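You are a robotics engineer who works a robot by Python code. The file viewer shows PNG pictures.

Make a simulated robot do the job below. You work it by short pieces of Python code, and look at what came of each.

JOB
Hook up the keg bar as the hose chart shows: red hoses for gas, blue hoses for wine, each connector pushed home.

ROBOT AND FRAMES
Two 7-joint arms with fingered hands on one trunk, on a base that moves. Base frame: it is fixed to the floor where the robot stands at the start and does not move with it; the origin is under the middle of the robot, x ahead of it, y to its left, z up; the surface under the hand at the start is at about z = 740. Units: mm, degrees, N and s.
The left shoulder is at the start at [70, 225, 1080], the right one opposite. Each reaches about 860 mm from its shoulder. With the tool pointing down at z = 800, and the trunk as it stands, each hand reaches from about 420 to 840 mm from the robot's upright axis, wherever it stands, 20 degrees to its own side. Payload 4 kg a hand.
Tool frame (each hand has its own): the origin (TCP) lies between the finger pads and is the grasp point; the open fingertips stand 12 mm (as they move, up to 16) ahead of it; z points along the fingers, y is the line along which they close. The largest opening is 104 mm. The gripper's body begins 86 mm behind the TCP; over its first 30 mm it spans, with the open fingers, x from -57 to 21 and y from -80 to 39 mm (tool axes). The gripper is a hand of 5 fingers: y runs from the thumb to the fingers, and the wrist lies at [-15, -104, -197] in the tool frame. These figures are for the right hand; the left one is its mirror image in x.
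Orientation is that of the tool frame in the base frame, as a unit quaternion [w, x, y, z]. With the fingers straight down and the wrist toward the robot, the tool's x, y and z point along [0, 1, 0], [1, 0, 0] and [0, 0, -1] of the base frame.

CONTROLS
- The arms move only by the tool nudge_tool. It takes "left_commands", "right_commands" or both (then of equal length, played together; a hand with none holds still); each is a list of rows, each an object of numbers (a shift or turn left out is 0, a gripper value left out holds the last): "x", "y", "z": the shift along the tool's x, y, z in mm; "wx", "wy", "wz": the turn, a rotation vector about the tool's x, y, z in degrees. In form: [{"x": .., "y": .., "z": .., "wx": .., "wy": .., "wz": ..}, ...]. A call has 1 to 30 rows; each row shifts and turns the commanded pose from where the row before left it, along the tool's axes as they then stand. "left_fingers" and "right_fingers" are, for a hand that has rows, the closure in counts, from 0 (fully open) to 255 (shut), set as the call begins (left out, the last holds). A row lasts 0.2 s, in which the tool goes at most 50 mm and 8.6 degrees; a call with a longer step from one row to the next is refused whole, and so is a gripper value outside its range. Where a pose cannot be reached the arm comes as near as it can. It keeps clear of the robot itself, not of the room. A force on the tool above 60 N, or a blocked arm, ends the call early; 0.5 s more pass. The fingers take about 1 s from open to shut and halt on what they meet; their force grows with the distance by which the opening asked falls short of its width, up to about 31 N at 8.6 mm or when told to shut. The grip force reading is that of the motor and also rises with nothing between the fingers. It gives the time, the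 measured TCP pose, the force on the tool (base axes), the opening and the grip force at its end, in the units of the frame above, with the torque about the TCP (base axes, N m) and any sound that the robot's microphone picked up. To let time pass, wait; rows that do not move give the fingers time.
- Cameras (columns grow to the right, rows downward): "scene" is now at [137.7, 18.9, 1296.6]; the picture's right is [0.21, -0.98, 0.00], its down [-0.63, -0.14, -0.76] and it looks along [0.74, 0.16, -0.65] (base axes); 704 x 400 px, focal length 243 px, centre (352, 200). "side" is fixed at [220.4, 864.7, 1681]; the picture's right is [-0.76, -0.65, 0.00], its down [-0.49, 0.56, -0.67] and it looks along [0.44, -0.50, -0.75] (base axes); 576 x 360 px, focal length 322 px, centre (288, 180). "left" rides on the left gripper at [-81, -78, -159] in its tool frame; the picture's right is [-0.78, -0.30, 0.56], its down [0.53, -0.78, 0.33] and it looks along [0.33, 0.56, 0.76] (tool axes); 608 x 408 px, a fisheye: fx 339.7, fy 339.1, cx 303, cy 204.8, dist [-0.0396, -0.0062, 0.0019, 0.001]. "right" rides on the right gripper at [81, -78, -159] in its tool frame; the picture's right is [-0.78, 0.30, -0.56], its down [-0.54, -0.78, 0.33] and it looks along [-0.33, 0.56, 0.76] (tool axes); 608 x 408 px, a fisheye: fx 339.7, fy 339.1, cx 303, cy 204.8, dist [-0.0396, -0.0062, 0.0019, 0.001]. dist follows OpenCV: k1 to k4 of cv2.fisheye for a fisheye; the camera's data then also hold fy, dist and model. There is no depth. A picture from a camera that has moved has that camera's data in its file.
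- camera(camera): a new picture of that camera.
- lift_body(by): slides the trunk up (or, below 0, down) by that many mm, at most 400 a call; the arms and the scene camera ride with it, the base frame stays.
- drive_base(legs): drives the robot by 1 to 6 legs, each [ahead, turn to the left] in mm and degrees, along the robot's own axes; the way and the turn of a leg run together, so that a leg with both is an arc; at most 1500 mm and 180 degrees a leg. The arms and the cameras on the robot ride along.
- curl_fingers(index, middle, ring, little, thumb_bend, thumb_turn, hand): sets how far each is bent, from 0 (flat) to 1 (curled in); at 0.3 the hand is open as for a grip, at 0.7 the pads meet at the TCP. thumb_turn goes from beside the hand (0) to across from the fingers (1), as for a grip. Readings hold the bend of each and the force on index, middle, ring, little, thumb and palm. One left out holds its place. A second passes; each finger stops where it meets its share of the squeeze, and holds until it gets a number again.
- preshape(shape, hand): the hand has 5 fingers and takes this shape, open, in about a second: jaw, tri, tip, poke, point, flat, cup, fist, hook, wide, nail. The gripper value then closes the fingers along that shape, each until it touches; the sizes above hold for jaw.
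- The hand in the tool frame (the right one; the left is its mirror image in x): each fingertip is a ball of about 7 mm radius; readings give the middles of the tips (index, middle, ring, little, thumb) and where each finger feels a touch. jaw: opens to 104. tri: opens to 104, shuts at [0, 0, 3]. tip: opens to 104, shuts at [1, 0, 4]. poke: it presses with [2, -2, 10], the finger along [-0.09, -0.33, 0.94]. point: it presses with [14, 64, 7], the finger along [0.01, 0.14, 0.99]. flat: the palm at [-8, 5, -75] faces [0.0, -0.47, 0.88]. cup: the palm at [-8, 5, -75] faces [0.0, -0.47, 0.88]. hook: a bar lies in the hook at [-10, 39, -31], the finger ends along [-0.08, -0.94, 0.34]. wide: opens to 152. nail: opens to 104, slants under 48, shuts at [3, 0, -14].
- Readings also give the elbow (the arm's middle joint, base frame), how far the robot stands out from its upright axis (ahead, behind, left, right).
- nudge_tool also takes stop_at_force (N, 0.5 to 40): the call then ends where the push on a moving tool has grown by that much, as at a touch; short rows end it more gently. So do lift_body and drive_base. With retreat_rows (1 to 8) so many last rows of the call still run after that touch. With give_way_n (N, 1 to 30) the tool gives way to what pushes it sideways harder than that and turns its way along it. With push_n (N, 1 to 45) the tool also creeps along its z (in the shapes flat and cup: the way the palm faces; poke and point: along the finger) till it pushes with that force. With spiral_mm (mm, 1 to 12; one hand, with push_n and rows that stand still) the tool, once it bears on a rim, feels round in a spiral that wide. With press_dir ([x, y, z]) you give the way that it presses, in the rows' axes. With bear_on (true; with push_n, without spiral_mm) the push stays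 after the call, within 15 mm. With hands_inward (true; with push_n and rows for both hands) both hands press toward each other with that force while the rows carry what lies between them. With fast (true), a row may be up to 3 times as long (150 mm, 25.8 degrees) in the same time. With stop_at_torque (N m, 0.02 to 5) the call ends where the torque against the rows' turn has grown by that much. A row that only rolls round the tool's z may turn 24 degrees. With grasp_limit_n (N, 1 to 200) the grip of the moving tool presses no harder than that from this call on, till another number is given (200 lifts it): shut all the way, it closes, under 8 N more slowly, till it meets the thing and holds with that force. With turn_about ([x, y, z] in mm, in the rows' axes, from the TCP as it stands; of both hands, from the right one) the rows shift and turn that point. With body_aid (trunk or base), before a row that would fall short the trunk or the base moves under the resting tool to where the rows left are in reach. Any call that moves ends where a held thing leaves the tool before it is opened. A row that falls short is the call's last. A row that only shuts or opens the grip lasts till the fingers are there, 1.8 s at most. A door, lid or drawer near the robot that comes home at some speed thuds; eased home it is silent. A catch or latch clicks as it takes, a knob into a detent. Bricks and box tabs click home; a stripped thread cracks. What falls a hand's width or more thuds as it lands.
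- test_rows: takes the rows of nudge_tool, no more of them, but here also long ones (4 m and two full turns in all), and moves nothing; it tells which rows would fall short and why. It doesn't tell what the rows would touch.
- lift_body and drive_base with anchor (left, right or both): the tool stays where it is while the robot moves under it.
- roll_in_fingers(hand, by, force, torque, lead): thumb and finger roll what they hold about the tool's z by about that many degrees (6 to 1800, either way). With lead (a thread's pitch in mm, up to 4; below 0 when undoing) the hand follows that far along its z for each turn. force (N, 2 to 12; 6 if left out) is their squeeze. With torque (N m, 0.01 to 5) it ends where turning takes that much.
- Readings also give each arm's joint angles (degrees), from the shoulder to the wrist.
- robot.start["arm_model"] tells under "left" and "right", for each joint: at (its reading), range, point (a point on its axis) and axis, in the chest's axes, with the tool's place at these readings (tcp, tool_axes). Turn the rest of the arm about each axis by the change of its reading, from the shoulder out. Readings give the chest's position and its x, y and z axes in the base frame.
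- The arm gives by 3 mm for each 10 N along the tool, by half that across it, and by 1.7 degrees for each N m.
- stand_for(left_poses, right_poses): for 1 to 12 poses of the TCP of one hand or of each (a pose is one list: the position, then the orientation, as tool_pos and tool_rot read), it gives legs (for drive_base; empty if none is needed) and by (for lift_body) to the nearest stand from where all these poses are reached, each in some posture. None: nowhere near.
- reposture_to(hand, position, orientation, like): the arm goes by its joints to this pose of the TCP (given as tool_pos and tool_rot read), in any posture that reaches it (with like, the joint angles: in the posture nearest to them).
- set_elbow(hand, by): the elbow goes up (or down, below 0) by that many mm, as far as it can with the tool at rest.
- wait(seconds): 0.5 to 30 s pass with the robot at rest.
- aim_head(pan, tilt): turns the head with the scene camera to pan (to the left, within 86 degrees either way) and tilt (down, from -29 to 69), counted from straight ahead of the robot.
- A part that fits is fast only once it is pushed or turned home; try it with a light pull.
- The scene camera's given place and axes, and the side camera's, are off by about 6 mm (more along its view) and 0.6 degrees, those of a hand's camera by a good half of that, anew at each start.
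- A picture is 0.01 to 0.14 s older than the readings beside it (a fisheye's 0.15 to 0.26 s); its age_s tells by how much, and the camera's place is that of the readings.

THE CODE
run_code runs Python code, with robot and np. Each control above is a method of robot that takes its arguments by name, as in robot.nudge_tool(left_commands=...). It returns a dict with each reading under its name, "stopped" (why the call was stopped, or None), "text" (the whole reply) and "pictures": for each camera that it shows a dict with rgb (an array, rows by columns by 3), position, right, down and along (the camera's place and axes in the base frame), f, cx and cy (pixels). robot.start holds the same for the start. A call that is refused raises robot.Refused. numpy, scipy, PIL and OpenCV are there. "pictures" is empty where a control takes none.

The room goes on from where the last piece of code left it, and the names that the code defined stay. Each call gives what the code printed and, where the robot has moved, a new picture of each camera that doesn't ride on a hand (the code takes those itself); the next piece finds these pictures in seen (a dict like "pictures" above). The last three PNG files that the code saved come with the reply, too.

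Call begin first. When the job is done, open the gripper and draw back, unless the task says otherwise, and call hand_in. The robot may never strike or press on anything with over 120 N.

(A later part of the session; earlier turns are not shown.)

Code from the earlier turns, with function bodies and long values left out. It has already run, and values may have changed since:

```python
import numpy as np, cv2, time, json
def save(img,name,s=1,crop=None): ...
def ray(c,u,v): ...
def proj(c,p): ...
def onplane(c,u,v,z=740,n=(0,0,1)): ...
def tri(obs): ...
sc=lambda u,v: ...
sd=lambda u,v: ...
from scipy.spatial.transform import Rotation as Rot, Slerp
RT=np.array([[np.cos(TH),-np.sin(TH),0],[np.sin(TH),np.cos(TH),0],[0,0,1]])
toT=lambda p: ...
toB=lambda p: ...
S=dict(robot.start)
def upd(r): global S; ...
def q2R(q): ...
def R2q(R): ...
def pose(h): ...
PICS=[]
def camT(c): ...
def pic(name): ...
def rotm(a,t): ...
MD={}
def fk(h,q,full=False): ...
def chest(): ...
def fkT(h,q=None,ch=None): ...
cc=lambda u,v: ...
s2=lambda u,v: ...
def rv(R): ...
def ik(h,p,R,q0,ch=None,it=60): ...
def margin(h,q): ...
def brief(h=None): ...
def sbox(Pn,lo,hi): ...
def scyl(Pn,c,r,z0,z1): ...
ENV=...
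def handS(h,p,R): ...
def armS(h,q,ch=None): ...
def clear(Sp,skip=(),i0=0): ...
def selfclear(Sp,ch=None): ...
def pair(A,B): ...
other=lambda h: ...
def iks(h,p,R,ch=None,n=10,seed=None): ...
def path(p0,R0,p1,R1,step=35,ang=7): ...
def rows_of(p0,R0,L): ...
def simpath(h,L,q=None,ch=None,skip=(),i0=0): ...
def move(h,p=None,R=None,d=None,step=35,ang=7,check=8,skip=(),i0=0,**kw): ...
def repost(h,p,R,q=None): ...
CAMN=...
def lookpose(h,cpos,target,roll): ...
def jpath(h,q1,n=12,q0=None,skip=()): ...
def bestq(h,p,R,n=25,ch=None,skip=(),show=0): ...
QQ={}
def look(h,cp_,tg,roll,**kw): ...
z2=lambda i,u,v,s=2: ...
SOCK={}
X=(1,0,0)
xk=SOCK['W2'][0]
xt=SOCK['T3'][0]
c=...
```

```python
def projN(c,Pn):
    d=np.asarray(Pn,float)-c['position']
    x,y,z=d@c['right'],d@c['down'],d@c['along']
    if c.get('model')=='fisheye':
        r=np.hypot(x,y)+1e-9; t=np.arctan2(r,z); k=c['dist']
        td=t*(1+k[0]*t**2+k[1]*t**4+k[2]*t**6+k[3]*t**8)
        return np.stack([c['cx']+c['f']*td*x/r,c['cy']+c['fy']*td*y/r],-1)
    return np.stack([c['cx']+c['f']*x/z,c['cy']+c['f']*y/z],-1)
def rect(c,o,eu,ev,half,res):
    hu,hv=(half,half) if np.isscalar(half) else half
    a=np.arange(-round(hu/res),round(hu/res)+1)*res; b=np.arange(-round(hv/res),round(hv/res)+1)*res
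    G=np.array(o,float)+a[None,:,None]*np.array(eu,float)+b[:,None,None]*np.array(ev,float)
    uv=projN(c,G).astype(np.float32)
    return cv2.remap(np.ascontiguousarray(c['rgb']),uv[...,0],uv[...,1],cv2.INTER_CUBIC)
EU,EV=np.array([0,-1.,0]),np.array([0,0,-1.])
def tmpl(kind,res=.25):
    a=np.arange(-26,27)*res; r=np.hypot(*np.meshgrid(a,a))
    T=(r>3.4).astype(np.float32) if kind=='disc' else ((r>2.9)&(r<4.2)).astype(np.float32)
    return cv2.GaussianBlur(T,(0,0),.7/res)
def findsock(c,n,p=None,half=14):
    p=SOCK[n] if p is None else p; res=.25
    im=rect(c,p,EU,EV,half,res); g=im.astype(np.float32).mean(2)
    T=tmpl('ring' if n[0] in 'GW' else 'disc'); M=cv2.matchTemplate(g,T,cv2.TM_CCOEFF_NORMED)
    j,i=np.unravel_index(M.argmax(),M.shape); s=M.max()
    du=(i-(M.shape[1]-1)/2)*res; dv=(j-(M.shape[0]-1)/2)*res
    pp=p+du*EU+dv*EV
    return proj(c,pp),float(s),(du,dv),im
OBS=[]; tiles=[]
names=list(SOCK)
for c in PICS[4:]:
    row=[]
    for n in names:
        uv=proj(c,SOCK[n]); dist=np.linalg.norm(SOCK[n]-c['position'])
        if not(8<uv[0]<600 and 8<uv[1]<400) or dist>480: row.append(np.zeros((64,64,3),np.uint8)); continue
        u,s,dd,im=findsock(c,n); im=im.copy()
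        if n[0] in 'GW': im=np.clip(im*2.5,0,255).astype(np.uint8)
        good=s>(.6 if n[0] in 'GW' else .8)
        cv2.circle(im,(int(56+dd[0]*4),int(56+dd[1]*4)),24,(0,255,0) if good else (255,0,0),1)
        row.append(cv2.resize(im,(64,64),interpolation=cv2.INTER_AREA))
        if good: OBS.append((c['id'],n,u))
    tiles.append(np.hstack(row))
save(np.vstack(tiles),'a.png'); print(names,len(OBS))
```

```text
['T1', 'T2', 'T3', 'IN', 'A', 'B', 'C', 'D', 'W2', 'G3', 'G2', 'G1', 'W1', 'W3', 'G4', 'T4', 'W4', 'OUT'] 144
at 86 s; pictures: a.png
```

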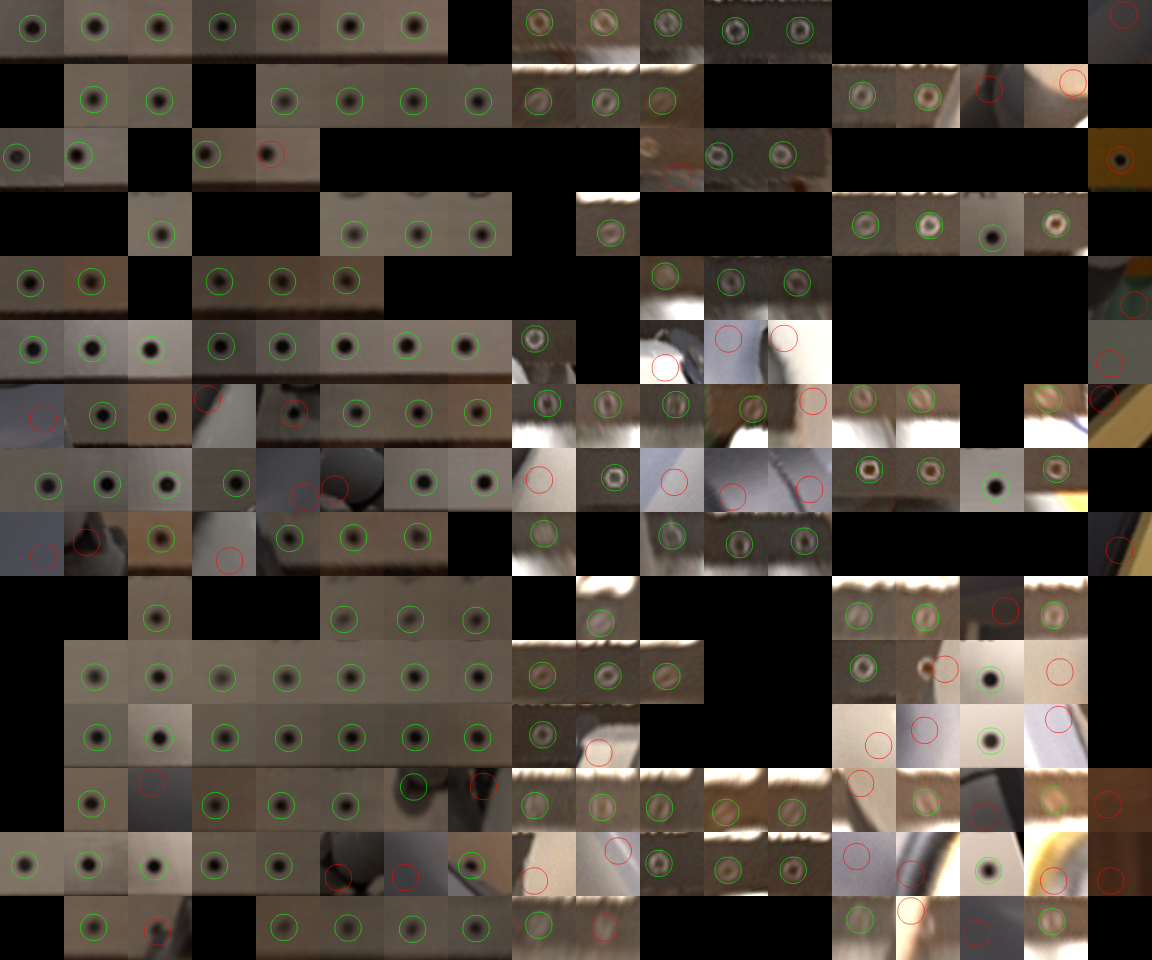

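```python
from scipy.optimize import least_squares
for c in PICS[4:]:
    p,R=c['tool']; C=np.c_[c['right'],c['down'],c['along']]; h=c['name']
    ch=(toT(c['S']['chest position']),RT.T@np.array(c['S']['chest axes']).T)
    pf,Rf,_=fkT(h,c['S'][h+'_joint angles'],ch)
    print(c['id'],h,R.T@(c['position']-p),np.round(np.degrees(rv(CAMN[h][1].T@R.T@C))*100),'fk-read',pf-p,np.round(np.degrees(rv(Rf@R.T))*100),ch[0])
OBS=[o for o in OBS if not (o[0]==16 and o[1] in('C',)) and not (o[0]==17 and o[1]=='D') and not(o[0]==6 and o[1] in('IN','T2'))]
OBS.append((6,'OUT',np.array(z2(6,715,392)[1:])))
def camfrom(c,he,dp=np.zeros(6)):
    h=c['name']; p,R=c['tool']; R=Rot.from_rotvec(np.radians(dp[3:])).as_matrix()@R; p=p+dp[:3]
    U,_,Vt=np.linalg.svd(CAMN[h][1]); C=R@(U@Vt)@Rot.from_rotvec(np.radians(he[3:6])).as_matrix()
    o=dict(c); o.update(position=p+R@(CAMN[h][0]+he[:3]),right=C[:,0],down=C[:,1],along=C[:,2]); return o
def bundle(OBS):
    ids=sorted({o[0] for o in OBS}); ns=[n for n in SOCK]
    def unpack(x):
        return {'left':x[:6],'right':x[6:12]},dict(zip(ns,x[12:12+3*len(ns)].reshape(-1,3))),dict(zip(ids,x[12+3*len(ns):].reshape(-1,6)))
    def f(x):
        he,so,dp=unpack(x); cs={i:camfrom(PICS[i],he[PICS[i]['name']],dp[i]) for i in ids}
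        r=[(projN(cs[i],so[n])-u)/.4 for i,n,u in OBS]
        r+=[dp[i]/np.array([.8,.8,.8,.08,.08,.08]) for i in ids]+[he[k]/np.array([4,4,4,1,1,1.]) for k in he]+[(so[n]-SOCK[n])/20 for n in ns]
        return np.concatenate(r)
    x0=np.r_[np.zeros(12),np.concatenate([SOCK[n] for n in ns]),np.zeros(6*len(ids))]
    s=least_squares(f,x0,loss='soft_l1',max_nfev=25); print('rms px',np.sqrt(np.mean((f(s.x)[:2*len(OBS)]*.4)**2)))
    return unpack(s.x)
HE,SO,DP=bundle(OBS)
np.set_printoptions(precision=2)
print(HE); [print(n,SO[n]) for n in SO]; [print(i,DP[i]) for i in DP]
np.set_printoptions(precision=1)
```

```text
4 left [ -81.3  -78.3 -158.5] [-7. -6. -4.] fk-read [-0.6  0.  -1.4] [-1.  5.  8.] [ 168.5    0.3 1276.5]
5 right [  82.1  -78.  -159.4] [-4.  5. -2.] fk-read [ 1.  -0.   0.1] [ 2. -6. -3.] [ 168.9    0.7 1281. ]
6 left [ -81.5  -76.1 -157.1] [-16.  -3.  -3.] fk-read [0.3 0.  0.4] [ 9. 11.  4.] [ 168.8    0.7 1281. ]
7 right [  82.5  -78.  -158. ] [ -0.  -7. -10.] fk-read [-1.  -0.7 -0.4] [-9. -2.  2.] [ 168.5    0.4 1278.8]
8 left [ -80.6  -76.2 -158.4] [ -1. -13.  21.] fk-read [-0.4  0.5  0.6] [ 6. -8. -9.] [ 168.     1.3 1283.4]
9 left [ -82.6  -77.6 -156.1] [  6. -13.  -3.] fk-read [ 0.5 -1.8 -0.1] [0. 2. 4.] [ 168.5   -1.5 1278.4]
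10 left [ -79.5  -77.8 -156.5] [8. 3. 3.] fk-read [-0.5 -0.1 -2.2] [-4. -5. -7.] [ 168.8   -0.5 1278.8]
11 left [ -80.6  -78.1 -157.1] [-6.  3. -7.] fk-read [-0.4 -0.6  0.6] [ 9.  3. -1.] [ 168.8   -1.2 1280.9]
12 left [ -81.3  -76.8 -159.2] [ -6.   1. -11.] fk-read [ 0.9 -1.4  1.3] [-10.   1.  -3.] [ 168.7   -0.8 1280.7]
13 right [  83.7  -77.1 -158. ] [ 0. -2.  5.] fk-read [-2.6  1.8 -2. ] [-1. -3.  1.] [ 167.4    1.3 1277.7]
14 right [  82.2  -78.2 -158.3] [  1. -12. -22.] fk-read [-0.3 -0.1  0.4] [  4. -13.  11.] [ 168.3    0.4 1280. ]
15 right [  81.1  -79.2 -157.3] [2. 0. 9.] fk-read [ 0.5 -0.3 -1.8] [10. -5.  3.] [ 168.9   -0.  1278.6]
16 right [  81.   -76.7 -160. ] [-21. -20.  12.] fk-read [ 0.8 -1.5 -0. ] [ 0. 17. -3.] [ 168.2   -0.1 1280.1]
17 right [  83.   -78.5 -159.2] [ 4. 12.  9.] fk-read [-0.3 -2.2  1.6] [ -7.  -8. -12.] [ 168.2   -0.1 1280.5]
18 right [  81.2  -77.9 -157.9] [ 8. -9. 11.] fk-read [-0.7 -2.  -0.2] [ 5.  0. -2.] [ 168.1   -0.4 1280.1]
rms px 0.10220739653221442
{'left': array([-0.59, -3.28, -2.11, -0.18, -0.15,  0.25]), 'right': array([-1.31,  0.05, -3.83, -0.22, -0.15,  0.2 ])}
T1 [ 906.12  280.47 1117.43]
T2 [ 905.55  130.46 1117.71]
T3 [ 904.82  -19.47 1118.02]
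IN [ 905.71  215.31 1037.84]
A [ 905.41  145.4  1037.97]
B [ 905.17   85.44 1038.06]
C [ 904.97   25.46 1038.15]
D [ 904.81  -34.45 1038.18]
W2 [845.32 106.53 961.19]
G3 [844.93   4.63 961.28]
G2 [845.61 154.52 961.1 ]
G1 [846.03 304.46 961.07]
W1 [845.84 256.34 961.04]
W3 [844.65 -43.35 961.27]
G4 [ 844.48 -145.19  961.31]
T4 [ 904.31 -169.35 1118.17]
W4 [ 844.32 -193.19  961.26]
OUT [ 848.79  431.21 1050.04]
4 [-0.03  1.14 -0.28  0.02  0.01  0.02]
5 [ 0.77 -0.5   0.06 -0.05 -0.02 -0.  ]
6 [ 0.16 -0.37  0.2   0.   -0.01  0.  ]
7 [-0.26  0.13  1.23 -0.01 -0.02  0.03]
8 [-0.31  0.18 -0.32  0.08  0.   -0.04]
9 [ 0.51 -0.15  0.32  0.   -0.    0.01]
10 [-0.68  0.98 -0.36 -0.03  0.02  0.03]
11 [-0.14  0.88  0.52 -0.01 -0.01  0.04]
12 [ 0.2  -0.55  0.47 -0.03 -0.01 -0.01]
13 [-0.98  0.11 -0.66 -0.01  0.03  0.01]
14 [-0.15  0.25  0.06 -0.02  0.    0.04]
15 [ 0.94  0.42 -0.45  0.08  0.01 -0.03]
16 [ 0.46 -1.31 -0.01  0.03 -0.   -0.02]
17 [-0.25 -0.68  1.02 -0.05 -0.02 -0.02]
18 [-0.52 -0.16 -0.29  0.01  0.03 -0.01]
at 86 s; pictures: none, as the robot has not moved
```

```python
SOCK.update({k:v.copy() for k,v in SO.items()})
def pic(name):
    r=robot.camera(camera=name)
    c=camT(r['pictures'][name]); c['name']=name; c['S']=dict(S); c['id']=len(PICS)
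    if name in('left','right'):
        p,R=pose(name); pf,Rf,_=fkT(name)
        off={'left':np.array([-81.1,-77.3,-157.5]),'right':np.array([82.1,-77.95,-158.6])}[name]
        pc=c['position']-R@off
        Rm=Rot.from_matrix([R,R,Rf]).mean().as_matrix()
        c['tool']=(.4*p+.3*pc+.3*pf,Rm)
        c=camfrom(c,HE[name])
    PICS.append(c); return c
def act(h,skip=()):
    A=armS(h,S[h+'_joint angles']); return clear(A,skip),clear(A,skip,i0=20)
def move(h,p=None,R=None,d=None,step=35,ang=7,check=8,skip=(),i0=0,chunk=6,**kw):
    p0,R0=pose(h)
    p=p0.copy() if p is None else np.array(p,float)
    if d is not None: p=p+np.array(d,float)
    R=R0 if R is None else R
    L=path(p0,R0,p,R,step,ang); rows=rows_of(p0,R0,L)
    for i in range(0,len(rows),chunk):
        if check is not None:
            s=simpath(h,L[i:],skip=skip,i0=i0)
            if s['clear'][0]<check: raise Exception('clearance at row %d %s'%(i,s))
        r=upd(robot.nudge_tool(**{h+'_commands':rows[i:i+chunk]},**kw))
        if r['stopped']: print('STOP',r['stopped']); return r
    e=pose(h)[0]-p; ea=np.degrees(np.linalg.norm(rv(R.T@pose(h)[1])))
    if np.linalg.norm(e)>4 or ea>2: print('off',e,round(ea,1),[l for l in r['text'].split('\n') if ':' not in l or 'short' in l])
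    return r
def look(h,cp_,tg,roll,**kw):
    p,R=lookpose(h,np.array(cp_,float),tg,roll); move(h,p,R,**kw); upd(robot.wait(seconds=0.5)); c=pic(h); print('pic',c['id'],act(h)); brief(h); return c
def top(c,o,half,res,z=748):
    return rect(c,(o[0],o[1],z),(0,-1,0),(-1,0,0),half,res)
move('right',(700,-250,1150))
c=look('right',(480,-230,1000),(560,-240,740),0); save(c,'a.png',2)
save(top(c,(510,-190),60,.2),'b.png')
```

```text
off [ 2.3 -3.6  0.6] 0.2 []
pic 19 ((52.0, 'table', 0), (237.2, 'table', 20))
right p [ 500.4 -230.4  806.9] F [-0.3 -0.6  0.7] gap 104.1 ff [0.0, 0.0, 0.1, 0.1, 0.0, 0.1] q [1, 70, -56, 122, 8, -38, 116] el [ 253. -528. 1152.]
at 92 s; pictures: scene, side, a.png, b.png
```

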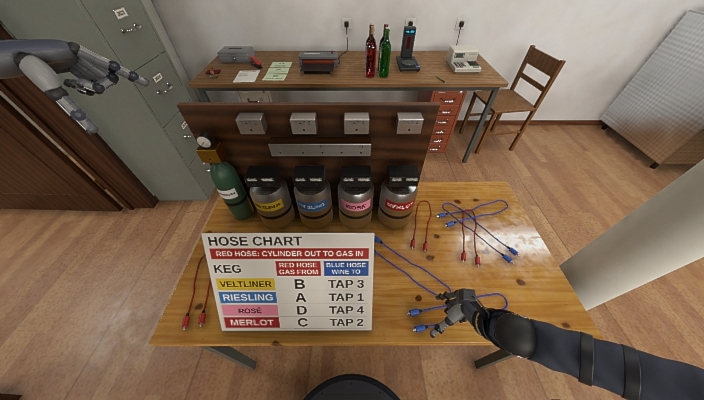

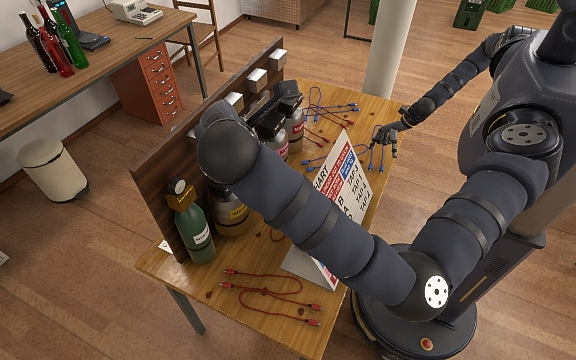

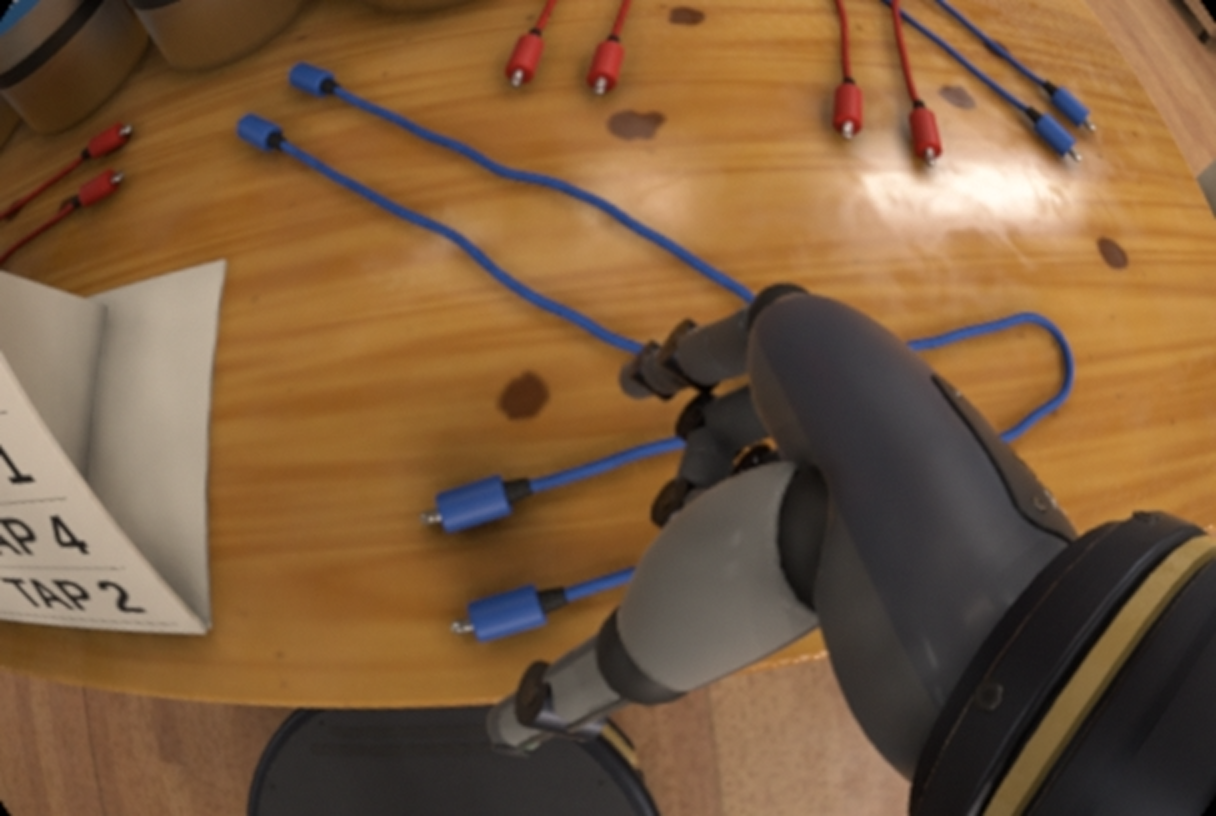

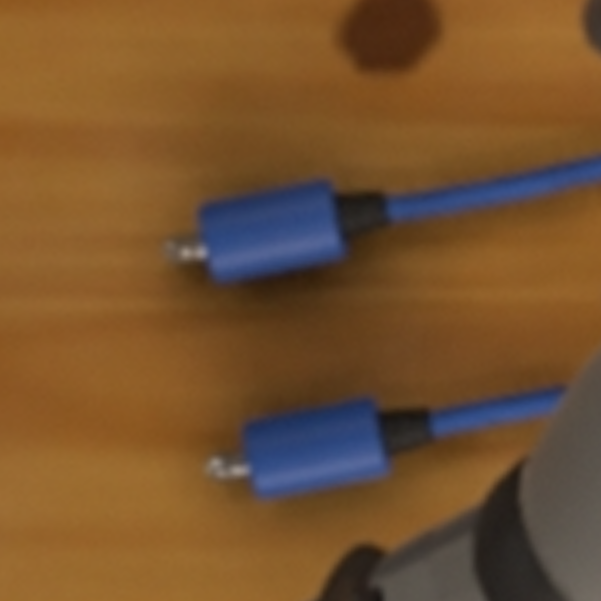

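```python
c=look('right',(560,-380,900),(510,-230,760),-10); save(c,'a.png',2)
c=look('right',(640,-430,1120),(760,-470,740),0); save(c,'b.png',2)
save(top(c,(750,-330),(330,330),.6,z=743),'c.png')
```

```text
Traceback (most recent call last):
  File "code14", line 2, in <module>
    c=look('right',(560,-380,900),(510,-230,760),-10); save(c,'a.png',2)
  File "code13", line 32, in look
    p,R=lookpose(h,np.array(cp_,float),tg,roll); move(h,p,R,**kw); upd(robot.wait(seconds=0.5)); c=pic(h); print('pic',c['id'],act(h)); brief(h); return c
                                                 ~~~~^^^^^^^^^^^^
  File "code13", line 25, in move
    if s['clear'][0]<check: raise Exception('clearance at row %d %s'%(i,s))
                            ^^^^^^^^^^^^^^^^^^^^^^^^^^^^^^^^^^^^^^^^^^^^^^^
Exception: clearance at row 0 {'ok': True, 'clear': (-7.6, 'table', 1), 'self': 158, 'pair': 601, 'margin': 1, 'q': array([  64. ,   28.1, -146. ,   42.7,    0.1,   80.3,   59.5])}
at 92 s; pictures: none, as the robot has not moved
```

```python
c=look('right',(420,-330,930),(620,-330,760),0); save(c,'a.png',2)
c=look('right',(640,-480,1120),(760,-520,740),0); save(c,'b.png',2)
save(top(c,(750,-330),(330,330),.6,z=743),'c.png')
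```

```text
pic 20 ((26.5, 'table', 1), (161.6, 'table', 20))
right p [ 543.6 -325.1  780.2] F [ 0.1 -0.4 -0.3] gap 104.1 ff [0.0, 0.0, 0.1, 0.0, 0.0, 0.0] q [-34, 34, 4, 98, -66, 15, 137] el [ 101. -407. 1040.]
off [-2.5 -1.  -3. ] 0.3 []
pic 21 ((169.8, 'table', 0), (219.2, 'pillar', 20))
right p [ 663.8 -487.4  923.8] F [-0.4 -0.1  0.6] gap 104.1 ff [0.0, 0.0, 0.1, 0.1, 0.0, 0.0] q [50, 85, -78, 90, 92, -29, 52] el [ 280. -551. 1252.]
at 99 s; pictures: scene, side, a.png, b.png, c.png
```

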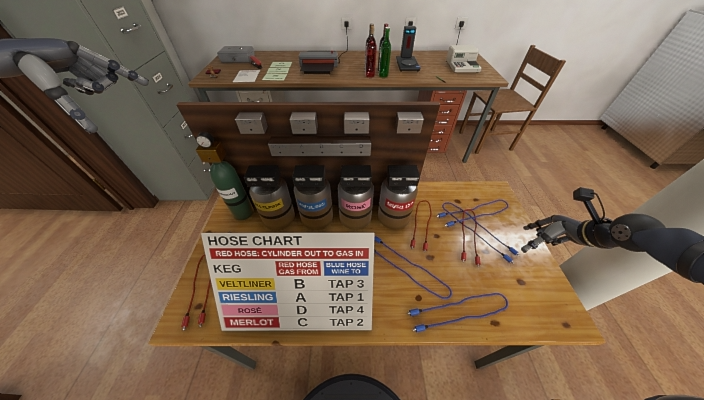

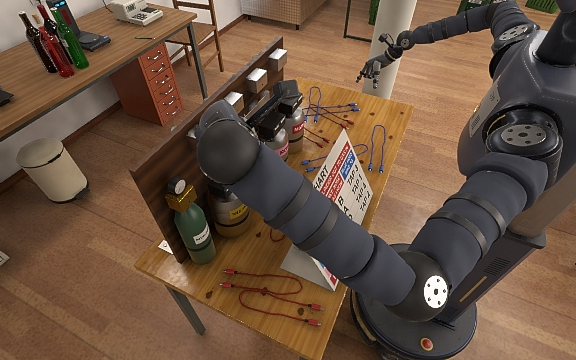

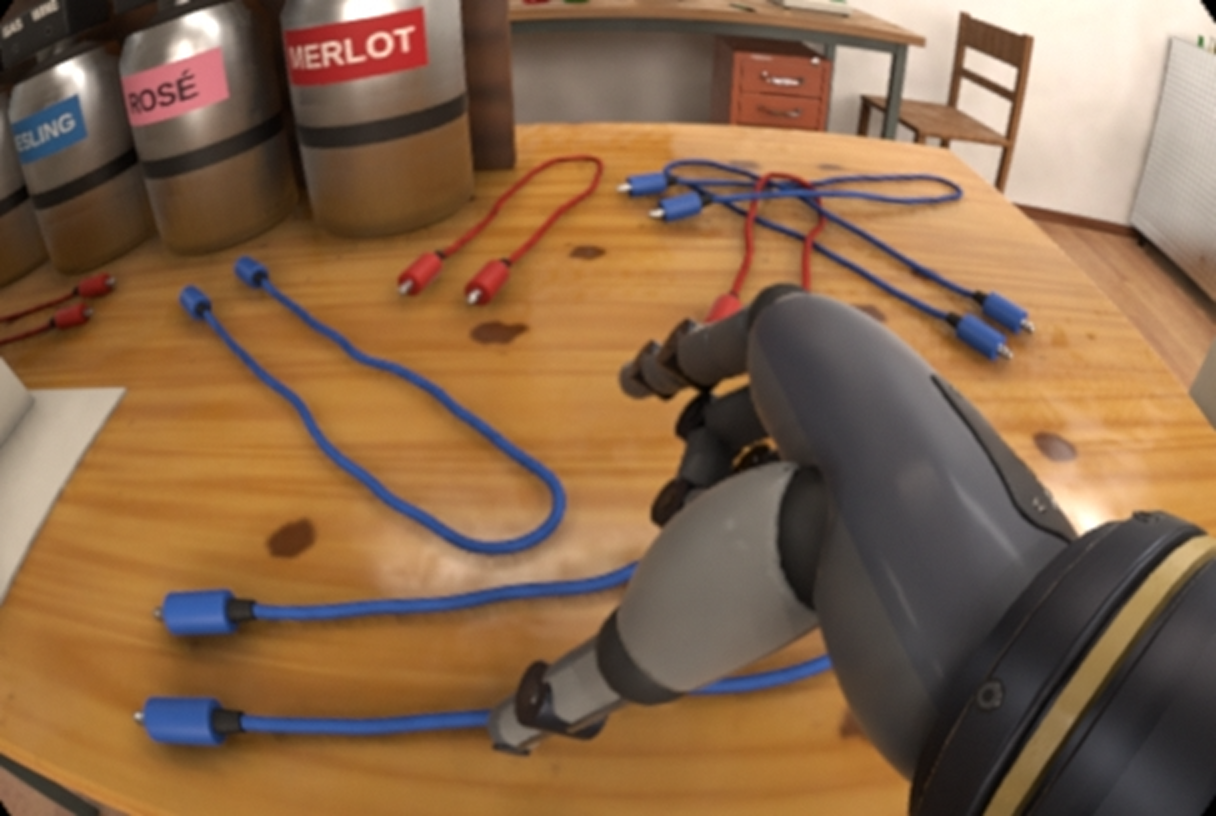

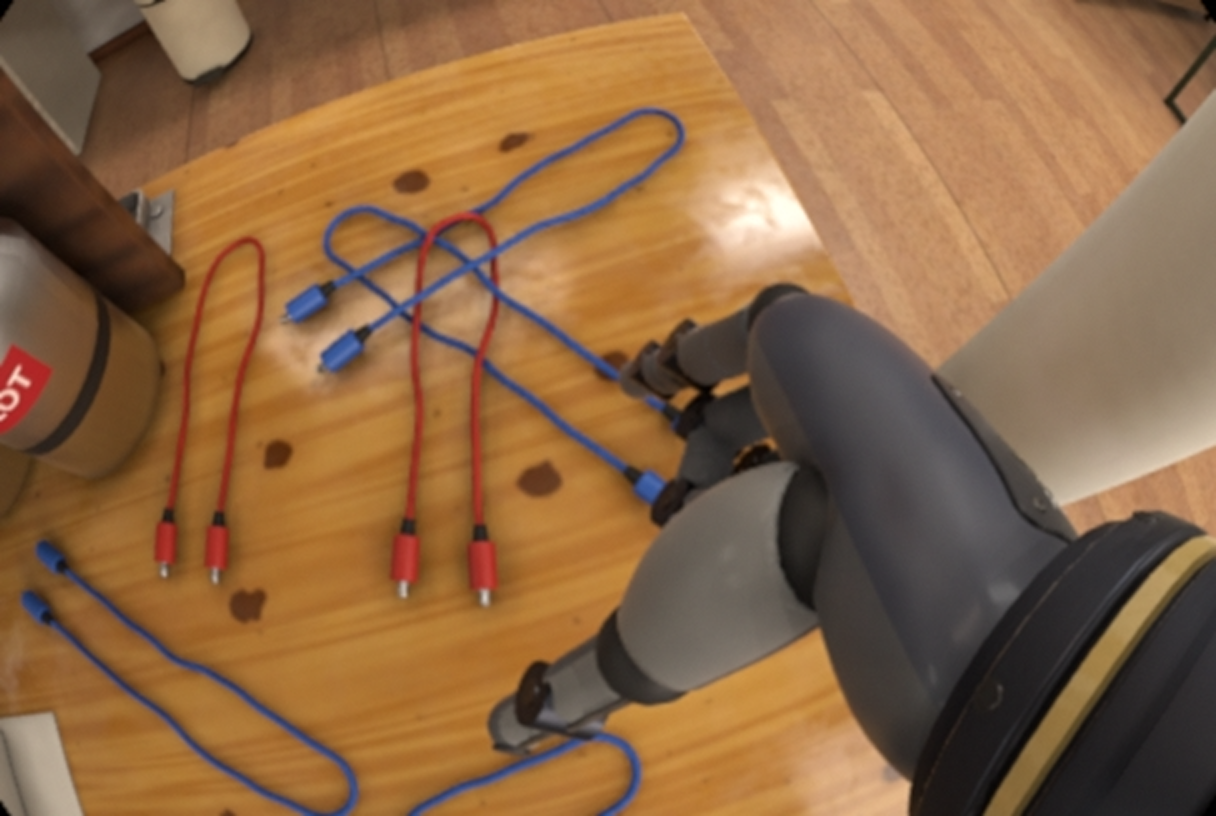

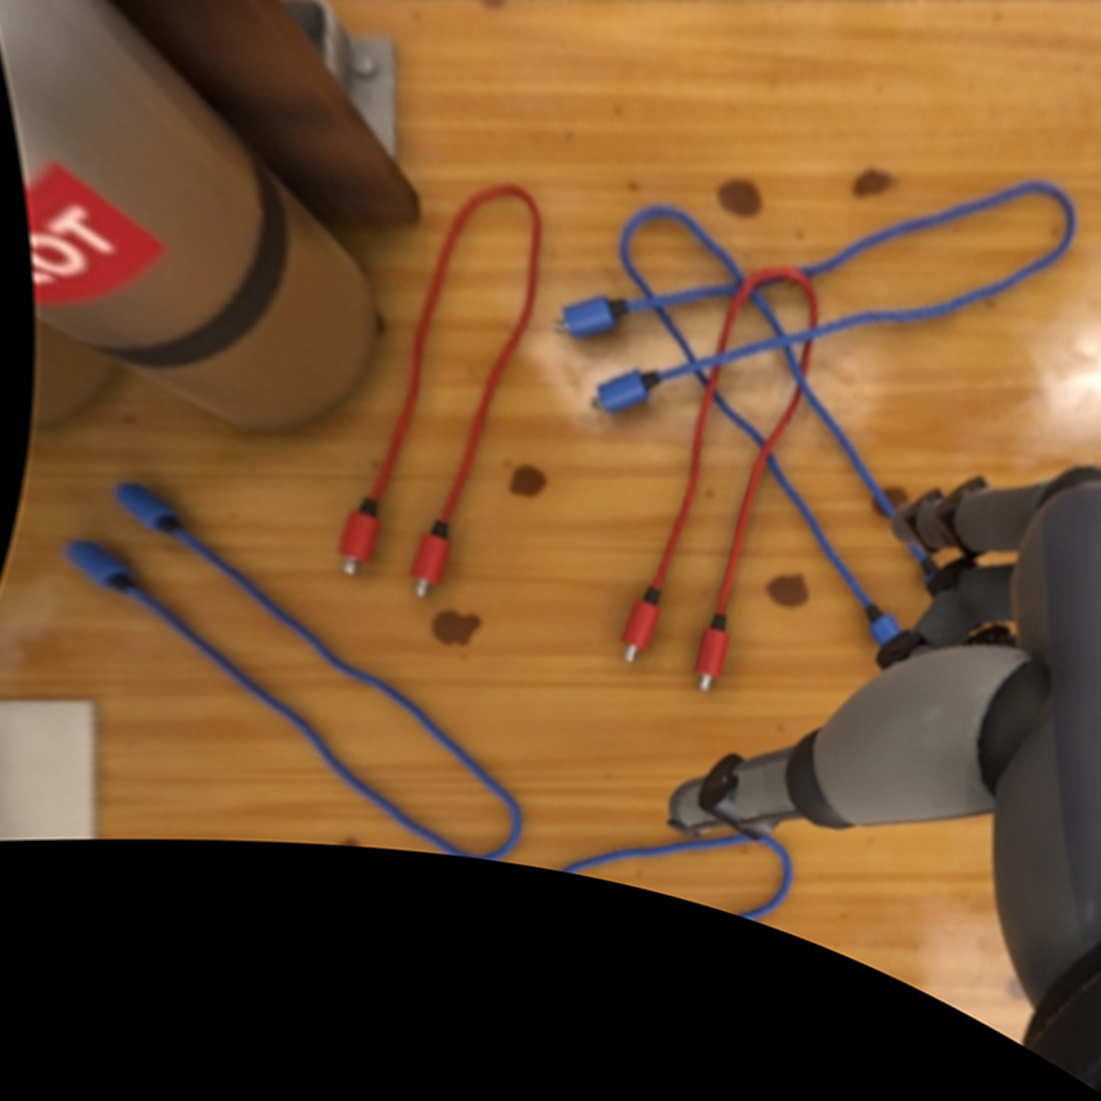

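```python
PL=dict(R=8.,L=26.,tip=9.,sr=10.)
def basis(d):
    d=np.array(d,float); d/=np.linalg.norm(d); a=np.cross(d,[0,0,1.] if abs(d[2])<.9 else [1.,0,0]); a/=np.linalg.norm(a); return d,a,np.cross(d,a)
ANG=np.linspace(0,2*np.pi,40,endpoint=False)
def hull(c,p,d,s0,s1,r0,r1=None):
    d,a,b=basis(d); ring=np.cos(ANG)[:,None]*a+np.sin(ANG)[:,None]*b
    uv=projN(c,np.vstack([p+d*s0+r0*ring,p+d*s1+(r0 if r1 is None else r1)*ring]))
    return uv[cv2.convexHull(uv.astype(np.float32),returnPoints=False)[:,0]]
def sdpoly(H,U):
    E=np.roll(H,-1,0)-H; N=np.c_[E[:,1],-E[:,0]]; N/=np.linalg.norm(N,axis=1)[:,None]+1e-12
    if ((H.mean(0)-H)*N).sum(1).mean()>0: N=-N
    return (U@N.T-(H*N).sum(1)).max(1)
def colness(rgb,col):
    a=rgb.astype(np.float32); R_,G_,B_=a[...,0],a[...,1],a[...,2]
    if col=='b': return np.clip(((B_-R_)/(B_+R_+10)+.05)/.45,0,1)
    return np.clip(((R_-G_)/(R_+G_+10)-.27)/.33,0,1)
def fitplug(cs,p0,d0,col,free='table',size=False,iters=3,prior=None):
    p0=np.array(p0,float); d0=np.array(d0,float)/np.linalg.norm(d0); Rr,Ll=PL['R'],PL['L']
    for it in range(iters):
        data=[]
        for c in cs:
            H=hull(c,p0,d0,-Ll/2,Ll/2,Rr); lo=np.maximum(H.min(0)-12,0).astype(int); hi=np.minimum(H.max(0)+12,[c['rgb'].shape[1]-1,c['rgb'].shape[0]-1]).astype(int)
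            U=np.stack(np.meshgrid(np.arange(lo[0],hi[0]+1),np.arange(lo[1],hi[1]+1)),-1).reshape(-1,2)
            m=(np.abs(sdpoly(H,U))<(10 if it==0 else 4))&(sdpoly(hull(c,p0,d0,-Ll/2-45,-Ll/2+.5,6,4.2),U)>1)&(sdpoly(hull(c,p0,d0,Ll/2-.5,Ll/2+9,3),U)>(1 if (c['position']-p0)@d0>0 else -99))
            if 'mask' in c: m&=c['mask'][U[:,1],U[:,0]]
            U=U[m]; data.append((c,U.astype(float),colness(c['rgb'],col)[U[:,1],U[:,0]]))
        d_,a,b=basis(d0)
        def un(x):
            if free=='table': return p0+np.array([x[0],x[1],0]),d0+a*x[2]/20,Rr,Ll
            return p0+x[:3],d0+a*x[3]/20+b*x[4]/20,Rr+(x[5] if size else 0),Ll+(x[6] if size else 0)
        sg=2. if it==0 else .6
        def f(x):
            p,d,r,l=un(x); d=d/np.linalg.norm(d)
            res=[1/(1+np.exp(np.clip(sdpoly(hull(c,p,d,-l/2,l/2,r),U)/sg,-30,30)))-y for c,U,y in data]
            if prior: res.append(np.atleast_1d(prior(p,d)))
            return np.concatenate(res)
        s=least_squares(f,np.zeros(3 if free=='table' else 7 if size else 5),diff_step=None,loss='soft_l1',f_scale=.3,x_scale=1.,max_nfev=30,jac=lambda x:np.array([(f(x+e*.05)-f(x-e*.05))/.1 for e in np.eye(len(x))]).T)
        p0,d0,Rr,Ll=un(s.x); d0=d0/np.linalg.norm(d0)
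    rms=float(np.sqrt(np.mean(s.fun**2)))
    return (p0,d0,rms,Rr,Ll) if size else (p0,d0,rms)
def overlay(c,plugs,center=None,half=60,s=5,pts=(),gain=1):
    u=proj(c,plugs[0][0] if center is None else center); M=np.array([[s,0,s*(half-u[0])],[0,s,s*(half-u[1])]])
    im=cv2.warpAffine(np.clip(c['rgb']*float(gain),0,255).astype(np.uint8),M,(2*half*s,2*half*s),flags=cv2.INTER_CUBIC)
    T=lambda H:np.round((H*s+M[:,2])*8).astype(np.int32)
    for pl in plugs:
        p,d=pl[:2]; l=PL['L']/2
        for H in (hull(c,p,d,-l,l,PL['R']),hull(c,p,d,l,l+PL['tip'],2.7),hull(c,p,d,-l-PL['sr'],-l,3,4)): cv2.polylines(im,[T(H)],True,(0,255,0),1,cv2.LINE_AA,3)
    for q in pts: cv2.circle(im,tuple(int(a) for a in T(proj(c,q))),40,(255,255,0),1,cv2.LINE_AA,3)
    return im
az=lambda a:np.array([np.cos(np.radians(a)),np.sin(np.radians(a)),0])
azof=lambda d:float(np.degrees(np.arctan2(d[1],d[0])))
ims=[]
for p0,a0,col,ids in [((523,-184,748),100,'b',(19,20)),((480,-193,748),100,'b',(19,20)),((759,-217,748),165,'r',(19,20,21)),((747,-260,748),165,'r',(19,20,21)),((846,-372,748),108,'b',(20,21))]:
    f=fitplug([PICS[i] for i in ids],p0,az(a0),col,free='all',size=True,iters=4); print(f[0],np.round(f[1]*100),np.round(f[2:],2)*10)
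    ims.append(np.vstack([overlay(PICS[i],[f],half=35,s=4) for i in ids[-2:]]))
save(np.hstack(ims),'a.png')
```

```text
[ 523.6 -184.9  748.3] [-17.  98.  -5.] [  0.8  74.9 243.5]
[ 480.5 -193.3  747.9] [-18.  98.  -5.] [  0.8  74.9 244.9]
[ 756.6 -220.3  748. ] [-95.  30.  -1.] [  1.2  65.9 227.5]
[ 743.7 -262.6  747.9] [-96.  30.  -1.] [  1.3  66.5 233.3]
[ 840.2 -376.8  751.8] [-25.  95. -18.] [  1.3  66.3 231.7]
at 99 s; pictures: a.png
```

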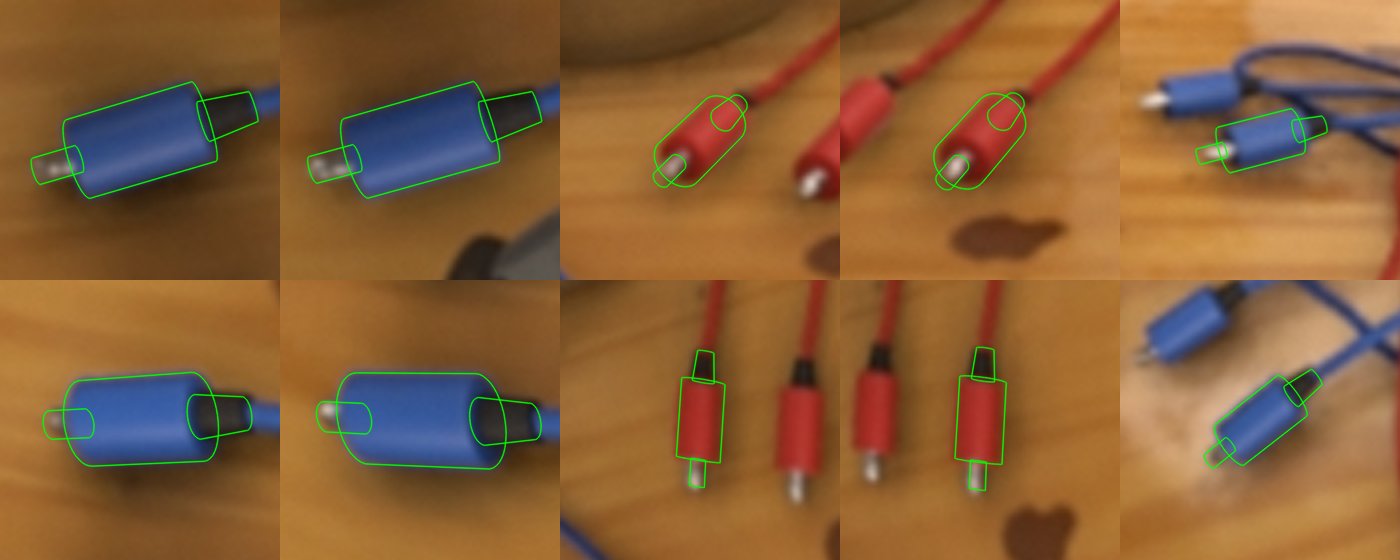

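```python
def rotN(a,t):
    K=np.array([[0,-a[2],a[1]],[a[2],0,-a[0]],[-a[1],a[0],0]])
    return np.eye(3)+np.sin(t)[:,None,None]*K+(1-np.cos(t))[:,None,None]*(K@K)
def angab(a,v,w):
    v=v-(v@a)[...,None]*a; w=w-(w@a)[...,None]*a
    return np.arctan2(np.cross(v,w)@a,(v*w).sum(-1))
def dav(R,a1,a2,a3,sg):
    A=a1@a3; B=a1@np.cross(a2,a3); w=R@a3
    t2=np.arctan2(B,A)+sg*np.arccos(np.clip(w@a1/np.hypot(A,B),-1,1)); R2=rotN(a2,t2)
    return np.degrees(np.c_[angab(a1,R2@a3,w),t2,angab(a3,a1@R,a1@R2)])
def aik(h,p,R,ch=None,n=72):
    cp,cR=ch or chest(); m=MD[h]; ax=m['ax']; pt=m['pt']
    p=cR.T@(np.array(p,float)-cp); G=cR.T@R@m['R'].T
    w=p+G@(pt[5]-m['tcp'])-pt[1]; D=np.linalg.norm(w)
    q4s=np.linspace(25,144,60); W=(rotN(ax[3],np.radians(q4s-m['at'][3]))@(pt[5]-pt[3]))+pt[3]-pt[1]; Ds=np.linalg.norm(W,axis=1)
    if D>Ds[0] or D<Ds[-1]: return np.zeros((0,7)),np.zeros((0,3))
    q4=np.interp(D,Ds[::-1],q4s[::-1]); R4=rotm(ax[3],np.radians(q4-m['at'][3])); w0=R4@(pt[5]-pt[3])+pt[3]-pt[1]
    Ra=Rot.align_vectors([w],[w0])[0].as_matrix(); Rs=rotN(w/D,np.linspace(0,2*np.pi,n,endpoint=False))@Ra
    Rw=np.transpose(Rs@R4,(0,2,1))@G; el=cp+(pt[1]+Rs@(pt[3]-pt[1]))@cR.T
    Q=[];E=[]
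    for s1 in(1,-1):
        a=dav(Rs,*ax[:3],s1)
        for s2 in(1,-1):
            q=np.c_[a,np.full(n,q4-m['at'][3]),dav(Rw,*ax[4:],s2)]+m['at']; q=(q+180)%360-180
            ok=((q>m['rng'][:,0])&(q<m['rng'][:,1])).all(1); Q.append(q[ok]); E.append(el[ok])
    return np.vstack(Q),np.vstack(E)
TILT=45
def graspR(h,d,roll=0,t=None):
    t=np.radians(TILT if t is None else t); d=np.array(d,float)/np.linalg.norm(d); u=np.array([0,0,1.])-d*d[2]; u/=np.linalg.norm(u)
    sg=1 if h=='left' else -1
    u=rotm(d,np.radians(roll*sg))@u   # roll>0 brings the wrist up and inward
    z=np.sin(t)*d-np.cos(t)*u; x=sg*(np.cos(t)*d+np.sin(t)*u)
    return np.c_[x,np.cross(z,x),z]
def grasp(h,c,d,roll=0,back=2.,t=None):
    R=graspR(h,d,roll,t); return np.array(c,float)-back*np.array(d)-3.5*R[:,2],R
def stand(x,y,hd,z): return np.array([x,y,z],float),rotm(np.array([0,0,1.]),np.radians(hd))
def scoreq(h,p,R,ch=None,n=36,near=None):
    Q,E=aik(h,p,R,ch,n)
    if not len(Q): return -99,None
    cp,cR=ch or chest(); w=p+R@np.array([15 if h=='left' else -15,-104.4,-197.2]); sh=cp+cR@MD[h]['pt'][1]
    s=np.linspace(0,1,7)[1:]; s2=np.array([.2,.4])
    Pn=np.concatenate([w+(E-w)[:,None]*s[None,:,None],E[:,None]+(sh-E)[:,None]*s2[None,:,None]],1); rr=np.r_[48+12*s,62,62]
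    F=Pn.reshape(-1,3); cl=(np.min([f(F) for f in ENV.values()],0).reshape(len(Q),-1)-rr).min(1)
    Lc=(F-cp)@cR; sc_=(np.minimum(sbox(Lc,(-150,-160,-420),(130,160,80)),sbox(Lc,(-60,-100,80),(150,100,320))).reshape(len(Q),-1)-rr)[:,:6].min(1)
    r=MD[h]['rng']; mg=np.minimum(Q-r[:,0],r[:,1]-Q).min(1)
    sco=np.minimum.reduce([mg,cl*.6,sc_*.6+10,np.full(len(Q),45)])
    tot=sco-(0.002*np.abs(Q[:,[4,6]]).sum(1) if near is None else .03*np.abs(Q-near).sum(1))
    i=tot.argmax(); return float(sco[i]),Q[i]
q,_=aik('left',*pose('left')); print(len(q),max(np.linalg.norm(fkT('left',a)[0]-pose('left')[0]) for a in q))
HOS={'B1':((502,-189),100),'B2':((762,-85),45),'R1':((750,-241),163),'R2':((697,-399),168),'B3':((860,-365),105),'B4':((715,-535),-143),'R3':((768,61),-97),'R4':((796,463),17),'R5':((511,451),-168)}
for n,(xy,a) in HOS.items():
    for h in('left','right'):
        p,R=grasp(h,(*xy,748),az(a)); hc=clear(handS(h,p,R),i0=2)
        res=[]
        for y in(-400,-200,0,200,400):
            for hd in(-40,-20,0,20,40):
                s=max((scoreq(h,p,R,stand(168,y,hd,z),24)[0],z) for z in(1130,1280))
                res.append(s[0])
        print(n,h,'hand',hc); print('   ',' | '.join(' '.join('%3d'%v for v in res[i:i+5]) for i in range(0,25,5)))
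```

```text
79 0.2115192470234929
B1 left hand (9.7, 'table', 2)
     16  10   8  16  18 |  11  11   3 -99 -99 |  10 -99 -99 -99 -99 | -99 -99 -99 -99 -99 | -99 -99 -99 -99 -99
B1 right hand (9.7, 'table', 2)
    -99 -99  19  45  45 | -99  25  45  45  45 |  13  26  37  44  45 | -99  11  22  32  41 | -99 -99 -99 -99 -99
B2 left hand (0.2, 'chart', 17)
     21  11   8   9   4 |   5  -5  -5  -1  -9 | -15 -16 -13 -99 -99 | -18 -26 -99 -99 -99 | -99 -99 -99 -99 -99
B2 right hand (9.7, 'table', 2)
    -99 -99 -99  31  45 | -99 -99  33  45  45 | -99  20  45  45  45 | -99 -99  39  45  34 | -99 -99 -99 -99 -99
R1 left hand (4.6, 'kegs', 4)
     29   9 -99 -99 -99 |  14 -99 -99 -99 -99 | -99 -99 -99 -99 -99 | -99 -99 -99 -99 -99 | -99 -99 -99 -99 -99
R1 right hand (-82.5, 'kegs', 17)
    -99 -99 -99 -99 -99 | -99 -99 -99 -99 -34 | -99 -99 -99 -99 -40 | -99 -99 -99 -99 -99 | -99 -99 -99 -99 -99
R2 left hand (9.7, 'table', 2)
      9   2 -99 -99 -99 | -99 -99 -99 -99 -99 | -99 -99 -99 -99 -99 | -99 -99 -99 -99 -99 | -99 -99 -99 -99 -99
R2 right hand (9.7, 'table', 2)
    -99 -99 -99 -99  15 | -99 -99 -99  14  26 | -99 -99 -99  14  10 | -99 -99 -99 -99 -99 | -99 -99 -99 -99 -99
B3 left hand (9.7, 'table', 2)
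     32  25 -99 -99 -99 | -99 -99 -99 -99 -99 | -99 -99 -99 -99 -99 | -99 -99 -99 -99 -99 | -99 -99 -99 -99 -99
B3 right hand (9.7, 'table', 2)
    -99 -99 -99 -99 -99 | -99 -99 -99 -99 -99 | -99 -99 -99 -99 -99 | -99 -99 -99 -99 -99 | -99 -99 -99 -99 -99
B4 left hand (9.7, 'table', 2)
      7 -99 -99 -99 -99 | -99 -99 -99 -99 -99 | -99 -99 -99 -99 -99 | -99 -99 -99 -99 -99 | -99 -99 -99 -99 -99
B4 right hand (9.7, 'table', 2)
    -99 -99   8  18  21 | -99 -99  17  26  29 | -99 -99  31  37  45 | -99 -99 -99  23 -99 | -99 -99 -99 -99 -99
R3 left hand (-85.9, 'kegs', 16)
    -99 -99 -99 -99 -99 | -33 -99 -99 -99 -99 | -33 -33 -99 -99 -99 | -32 -99 -99 -99 -99 | -99 -99 -99 -99 -99
R3 right hand (2.2, 'kegs', 3)
    -99 -99 -99 -99 -99 | -99 -99 -99 -99 -99 | -99 -99 -99 -29  -8 | -99 -99 -26 -17  -8 | -99 -30 -26 -23  -8
R4 left hand (9.7, 'table', 2)
    -99 -99 -99 -99 -99 | -99 -99 -99 -99 -99 |  34  45  45  43 -99 |  45  45  45  45  15 |  45  45  45  27 -99
R4 right hand (9.7, 'table', 2)
    -99 -99 -99 -99 -99 | -99 -99 -99 -99 -99 | -99 -99 -99 -99 -23 | -99 -99 -31 -19   0 | -99 -23 -23 -12  -2
R5 left hand (9.7, 'table', 2)
    -99 -99 -99 -99 -99 | -21 -19 -19 -99 -99 | -10  -7  -8 -12 -99 |   6   6   3  -1 -99 |  17  14   7 -99 -99
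R5 right hand (9.7, 'table', 2)
    -99 -99 -99 -99 -99 | -99 -99 -99 -99 -99 | -99 -99 -99 -99 -99 | -99 -99 -99 -99   6 | -99 -99 -99  14  16
at 99 s; pictures: none, as the robot has not moved
```

```python
SD=az(-0.23)
ENV['taps']=lambda Pn:np.min([sbox(Pn,(904,y-36,1098),(950,y+36,1150)) for y in(280,130,-19,-169)],0)
ENV['mani']=lambda Pn:sbox(Pn,(904,-62,1016),(950,243,1068))
ENV['heads']=lambda Pn:np.min([sbox(Pn,(844,y-44,942),(905,y+44,992)) for y in(280,130,-19,-169)],0)
ENV['kegs']=lambda Pn:np.min([scyl(Pn,(878,y),63,740,935) for y in(280,130,-19,-169)],0)
ENV['cyl']=lambda Pn:np.minimum(scyl(Pn,(880,431),46,740,1030),sbox(Pn,(846,398,1030),(910,464,1130)))
for n in ['OUT','G1','W1','IN','A','G2','W2','B','C','G3','D','W3','G4','W4','T1','T2','T3','T4']:
    for h in('left','right'):
        o=[]
        for roll in(0,25,50):
            p,R=grasp(h,SOCK[n]-13*SD,SD,roll); hc=min(clear(handS(h,p,R),i0=2),clear(handS(h,p-40*SD,R),i0=2))
            o.append('%4d %-5s '%hc[:2]+' '.join('%3d'%scoreq(h,p,R,stand(290,0,hd,1330),24)[0] for hd in(-25,0,25)))
        print('%-3s %-5s'%(n,h),' | '.join(o))
print('staging')
for xy in[(700,-200),(620,-230),(720,-300),(620,-330),(700,-420),(600,-430)]:
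    for h in('left','right'):
        o=[]
        for a in(-60,-30,0,30):
            p,R=grasp(h,(*xy,748),az(a))
            o.append(' '.join('%3d'%min(clear(handS(h,p,R),('table',))[0],scoreq(h,p,R,stand(290,0,hd,1230),24)[0]) for hd in(-60,-40,-20)))
        print(xy,'%-5s'%h,' | '.join(o))
```

```text
OUT left     5 cyl    32  45  45 |   10 cyl    32  40  45 |   11 cyl    21  31  45
OUT right    5 cyl   -99 -99  14 |   10 cyl   -99 -99 -99 |   11 cyl   -99 -99 -99
G1  left     5 chart  35  44  45 |   13 heads  23  34  45 |    2 kegs   17  31  45
G1  right   -1 chart -99   2  35 |   18 heads -99 -99  23 |   11 kegs  -99 -99   4
W1  left    -2 chart  29  39  45 |   18 heads  19  32  45 |   10 kegs   16  31  40
W1  right   -1 chart -99  12  44 |   13 heads -99 -99  32 |    2 kegs  -99 -99  16
IN  left    17 mani   27  42  45 |    7 taps   20  37  38 |    6 mani   18  38  29
IN  right    8 taps  -99  19  44 |    7 taps  -99   5  41 |   17 mani  -99 -99  27
A   left     6 taps   22  39  38 |    7 taps   18  37  30 |    6 mani   20  38  19
A   right    6 taps  -99  31  34 |   13 mani  -99  19  43 |    6 mani  -99   3  35
G2  left    -1 chart  21  34  44 |   13 heads  15  31  37 |    2 kegs   17  35  26
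G2  right   -1 chart   1  30  34 |   19 heads -99  18  40 |   11 kegs  -99   2  30
W2  left    -1 chart  19  34  40 |   19 heads  15  33  31 |   11 kegs   19  37  19
W2  right   -1 chart   9  38  28 |   13 heads -99  26  34 |    2 kegs  -99  12  28
B   left    18 mani   21  39  32 |   14 mani   19  40  22 |    7 mani   24  37  11
B   right    6 taps    7  41  28 |    7 taps  -99  29  34 |    6 mani  -99  15  33
C   left     7 taps   21  41  24 |    8 taps   22  45  14 |    7 mani   30  34   1
C   right   18 mani   17  45  23 |   14 mani    6  39  27 |    6 mani  -99  26  31
G3  left    -1 chart  20  38  26 |   14 heads  21  41  16 |    2 kegs   30  31   3
G3  right    3 chart  25  38  20 |   19 heads  14  42  22 |   11 kegs    1  30  29
D   left     7 taps   24  45  15 |   18 mani   28  38   4 |   18 mani   33  24 -99
D   right    7 taps   25  41  21 |    7 taps   15  44  22 |    6 mani    2  35  29
W3  left     0 chart  22  41  19 |   19 heads  25  38   8 |   11 kegs   32  24 -99
W3  right   18 heads  31  36  18 |   14 heads  22  37  18 |    2 kegs    9  36  25
G4  left     0 chart  32  32   3 |   15 heads  39  20 -99 |    2 kegs   31   5 -99
G4  right   20 heads  44  34  20 |   20 heads  36  31  14 |   11 kegs   25  36  17
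W4  left    20 heads  39  24 -99 |   20 heads  42  11 -99 |   12 kegs   27 -99 -99
W4  right   19 heads  45  35  23 |   14 heads  42  30  15 |    2 kegs   31  33  15
T1  left    17 taps   29  42  45 |   14 taps   21  36  45 |   17 taps   16  34  38
T1  right   17 taps  -99   7  43 |   14 taps  -99 -99  31 |   17 taps  -99 -99  14
T2  left    18 taps   17  34  38 |   15 taps   15  35  29 |   18 taps   17  37  18
T2  right   17 taps    1  34  28 |   15 taps  -99  22  37 |   17 taps  -99   7  31
T3  left    18 taps   18  40  18 |   16 taps   23  41   7 |   18 taps   32  27 -99
T3  right   18 taps   24  37  16 |   15 taps   13  42  19 |   18 taps    0  33  28
T4  left    19 taps   32  28 -99 |   16 taps   41  15 -99 |   19 taps   30 -99 -99
T4  right   19 taps   42  35  18 |   16 taps   34  33  14 |   19 taps   23  36  15
staging
(700, -200) left   21  21  20 |  -4  -4  -8 | -10 -16 -17 |   8   6  -6
(700, -200) right  10  10  10 |  22  41  37 |  20  43  44 |   2  35  45
(620, -230) left    2   2  -6 | -27 -27 -27 |   7 -15   0 |   6  12   0
(620, -230) right  29  39  30 |  36  38  27 |  35  45  34 |  23  45  45
(720, -300) left    7  11  21 |  15   9  -4 |  18   9   0 |  17  15   3
(720, -300) right  17  38  42 |  23  45  42 |  16  45  45 | -99  32  45
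(620, -330) left   16   9  -8 |  11   3  -8 |  22  11   0 |  12   8 -99
(620, -330) right  36  39  29 |  41  42  31 |  37  45  42 |  19  45  45
(700, -420) left   14  20   1 |  25  21   0 |  33  16 -99 |  25   3 -99
(700, -420) right  26  45  43 |  28  45  45 | -99  45  45 | -99 -99  44
(600, -430) left   27  20   1 |  25  14   4 |  25   8 -99 |  17 -99 -99
(600, -430) right  43  42  31 |  45  45  39 |  36  45  45 | -99  40  45
at 99 s; pictures: none, as the robot has not moved
```

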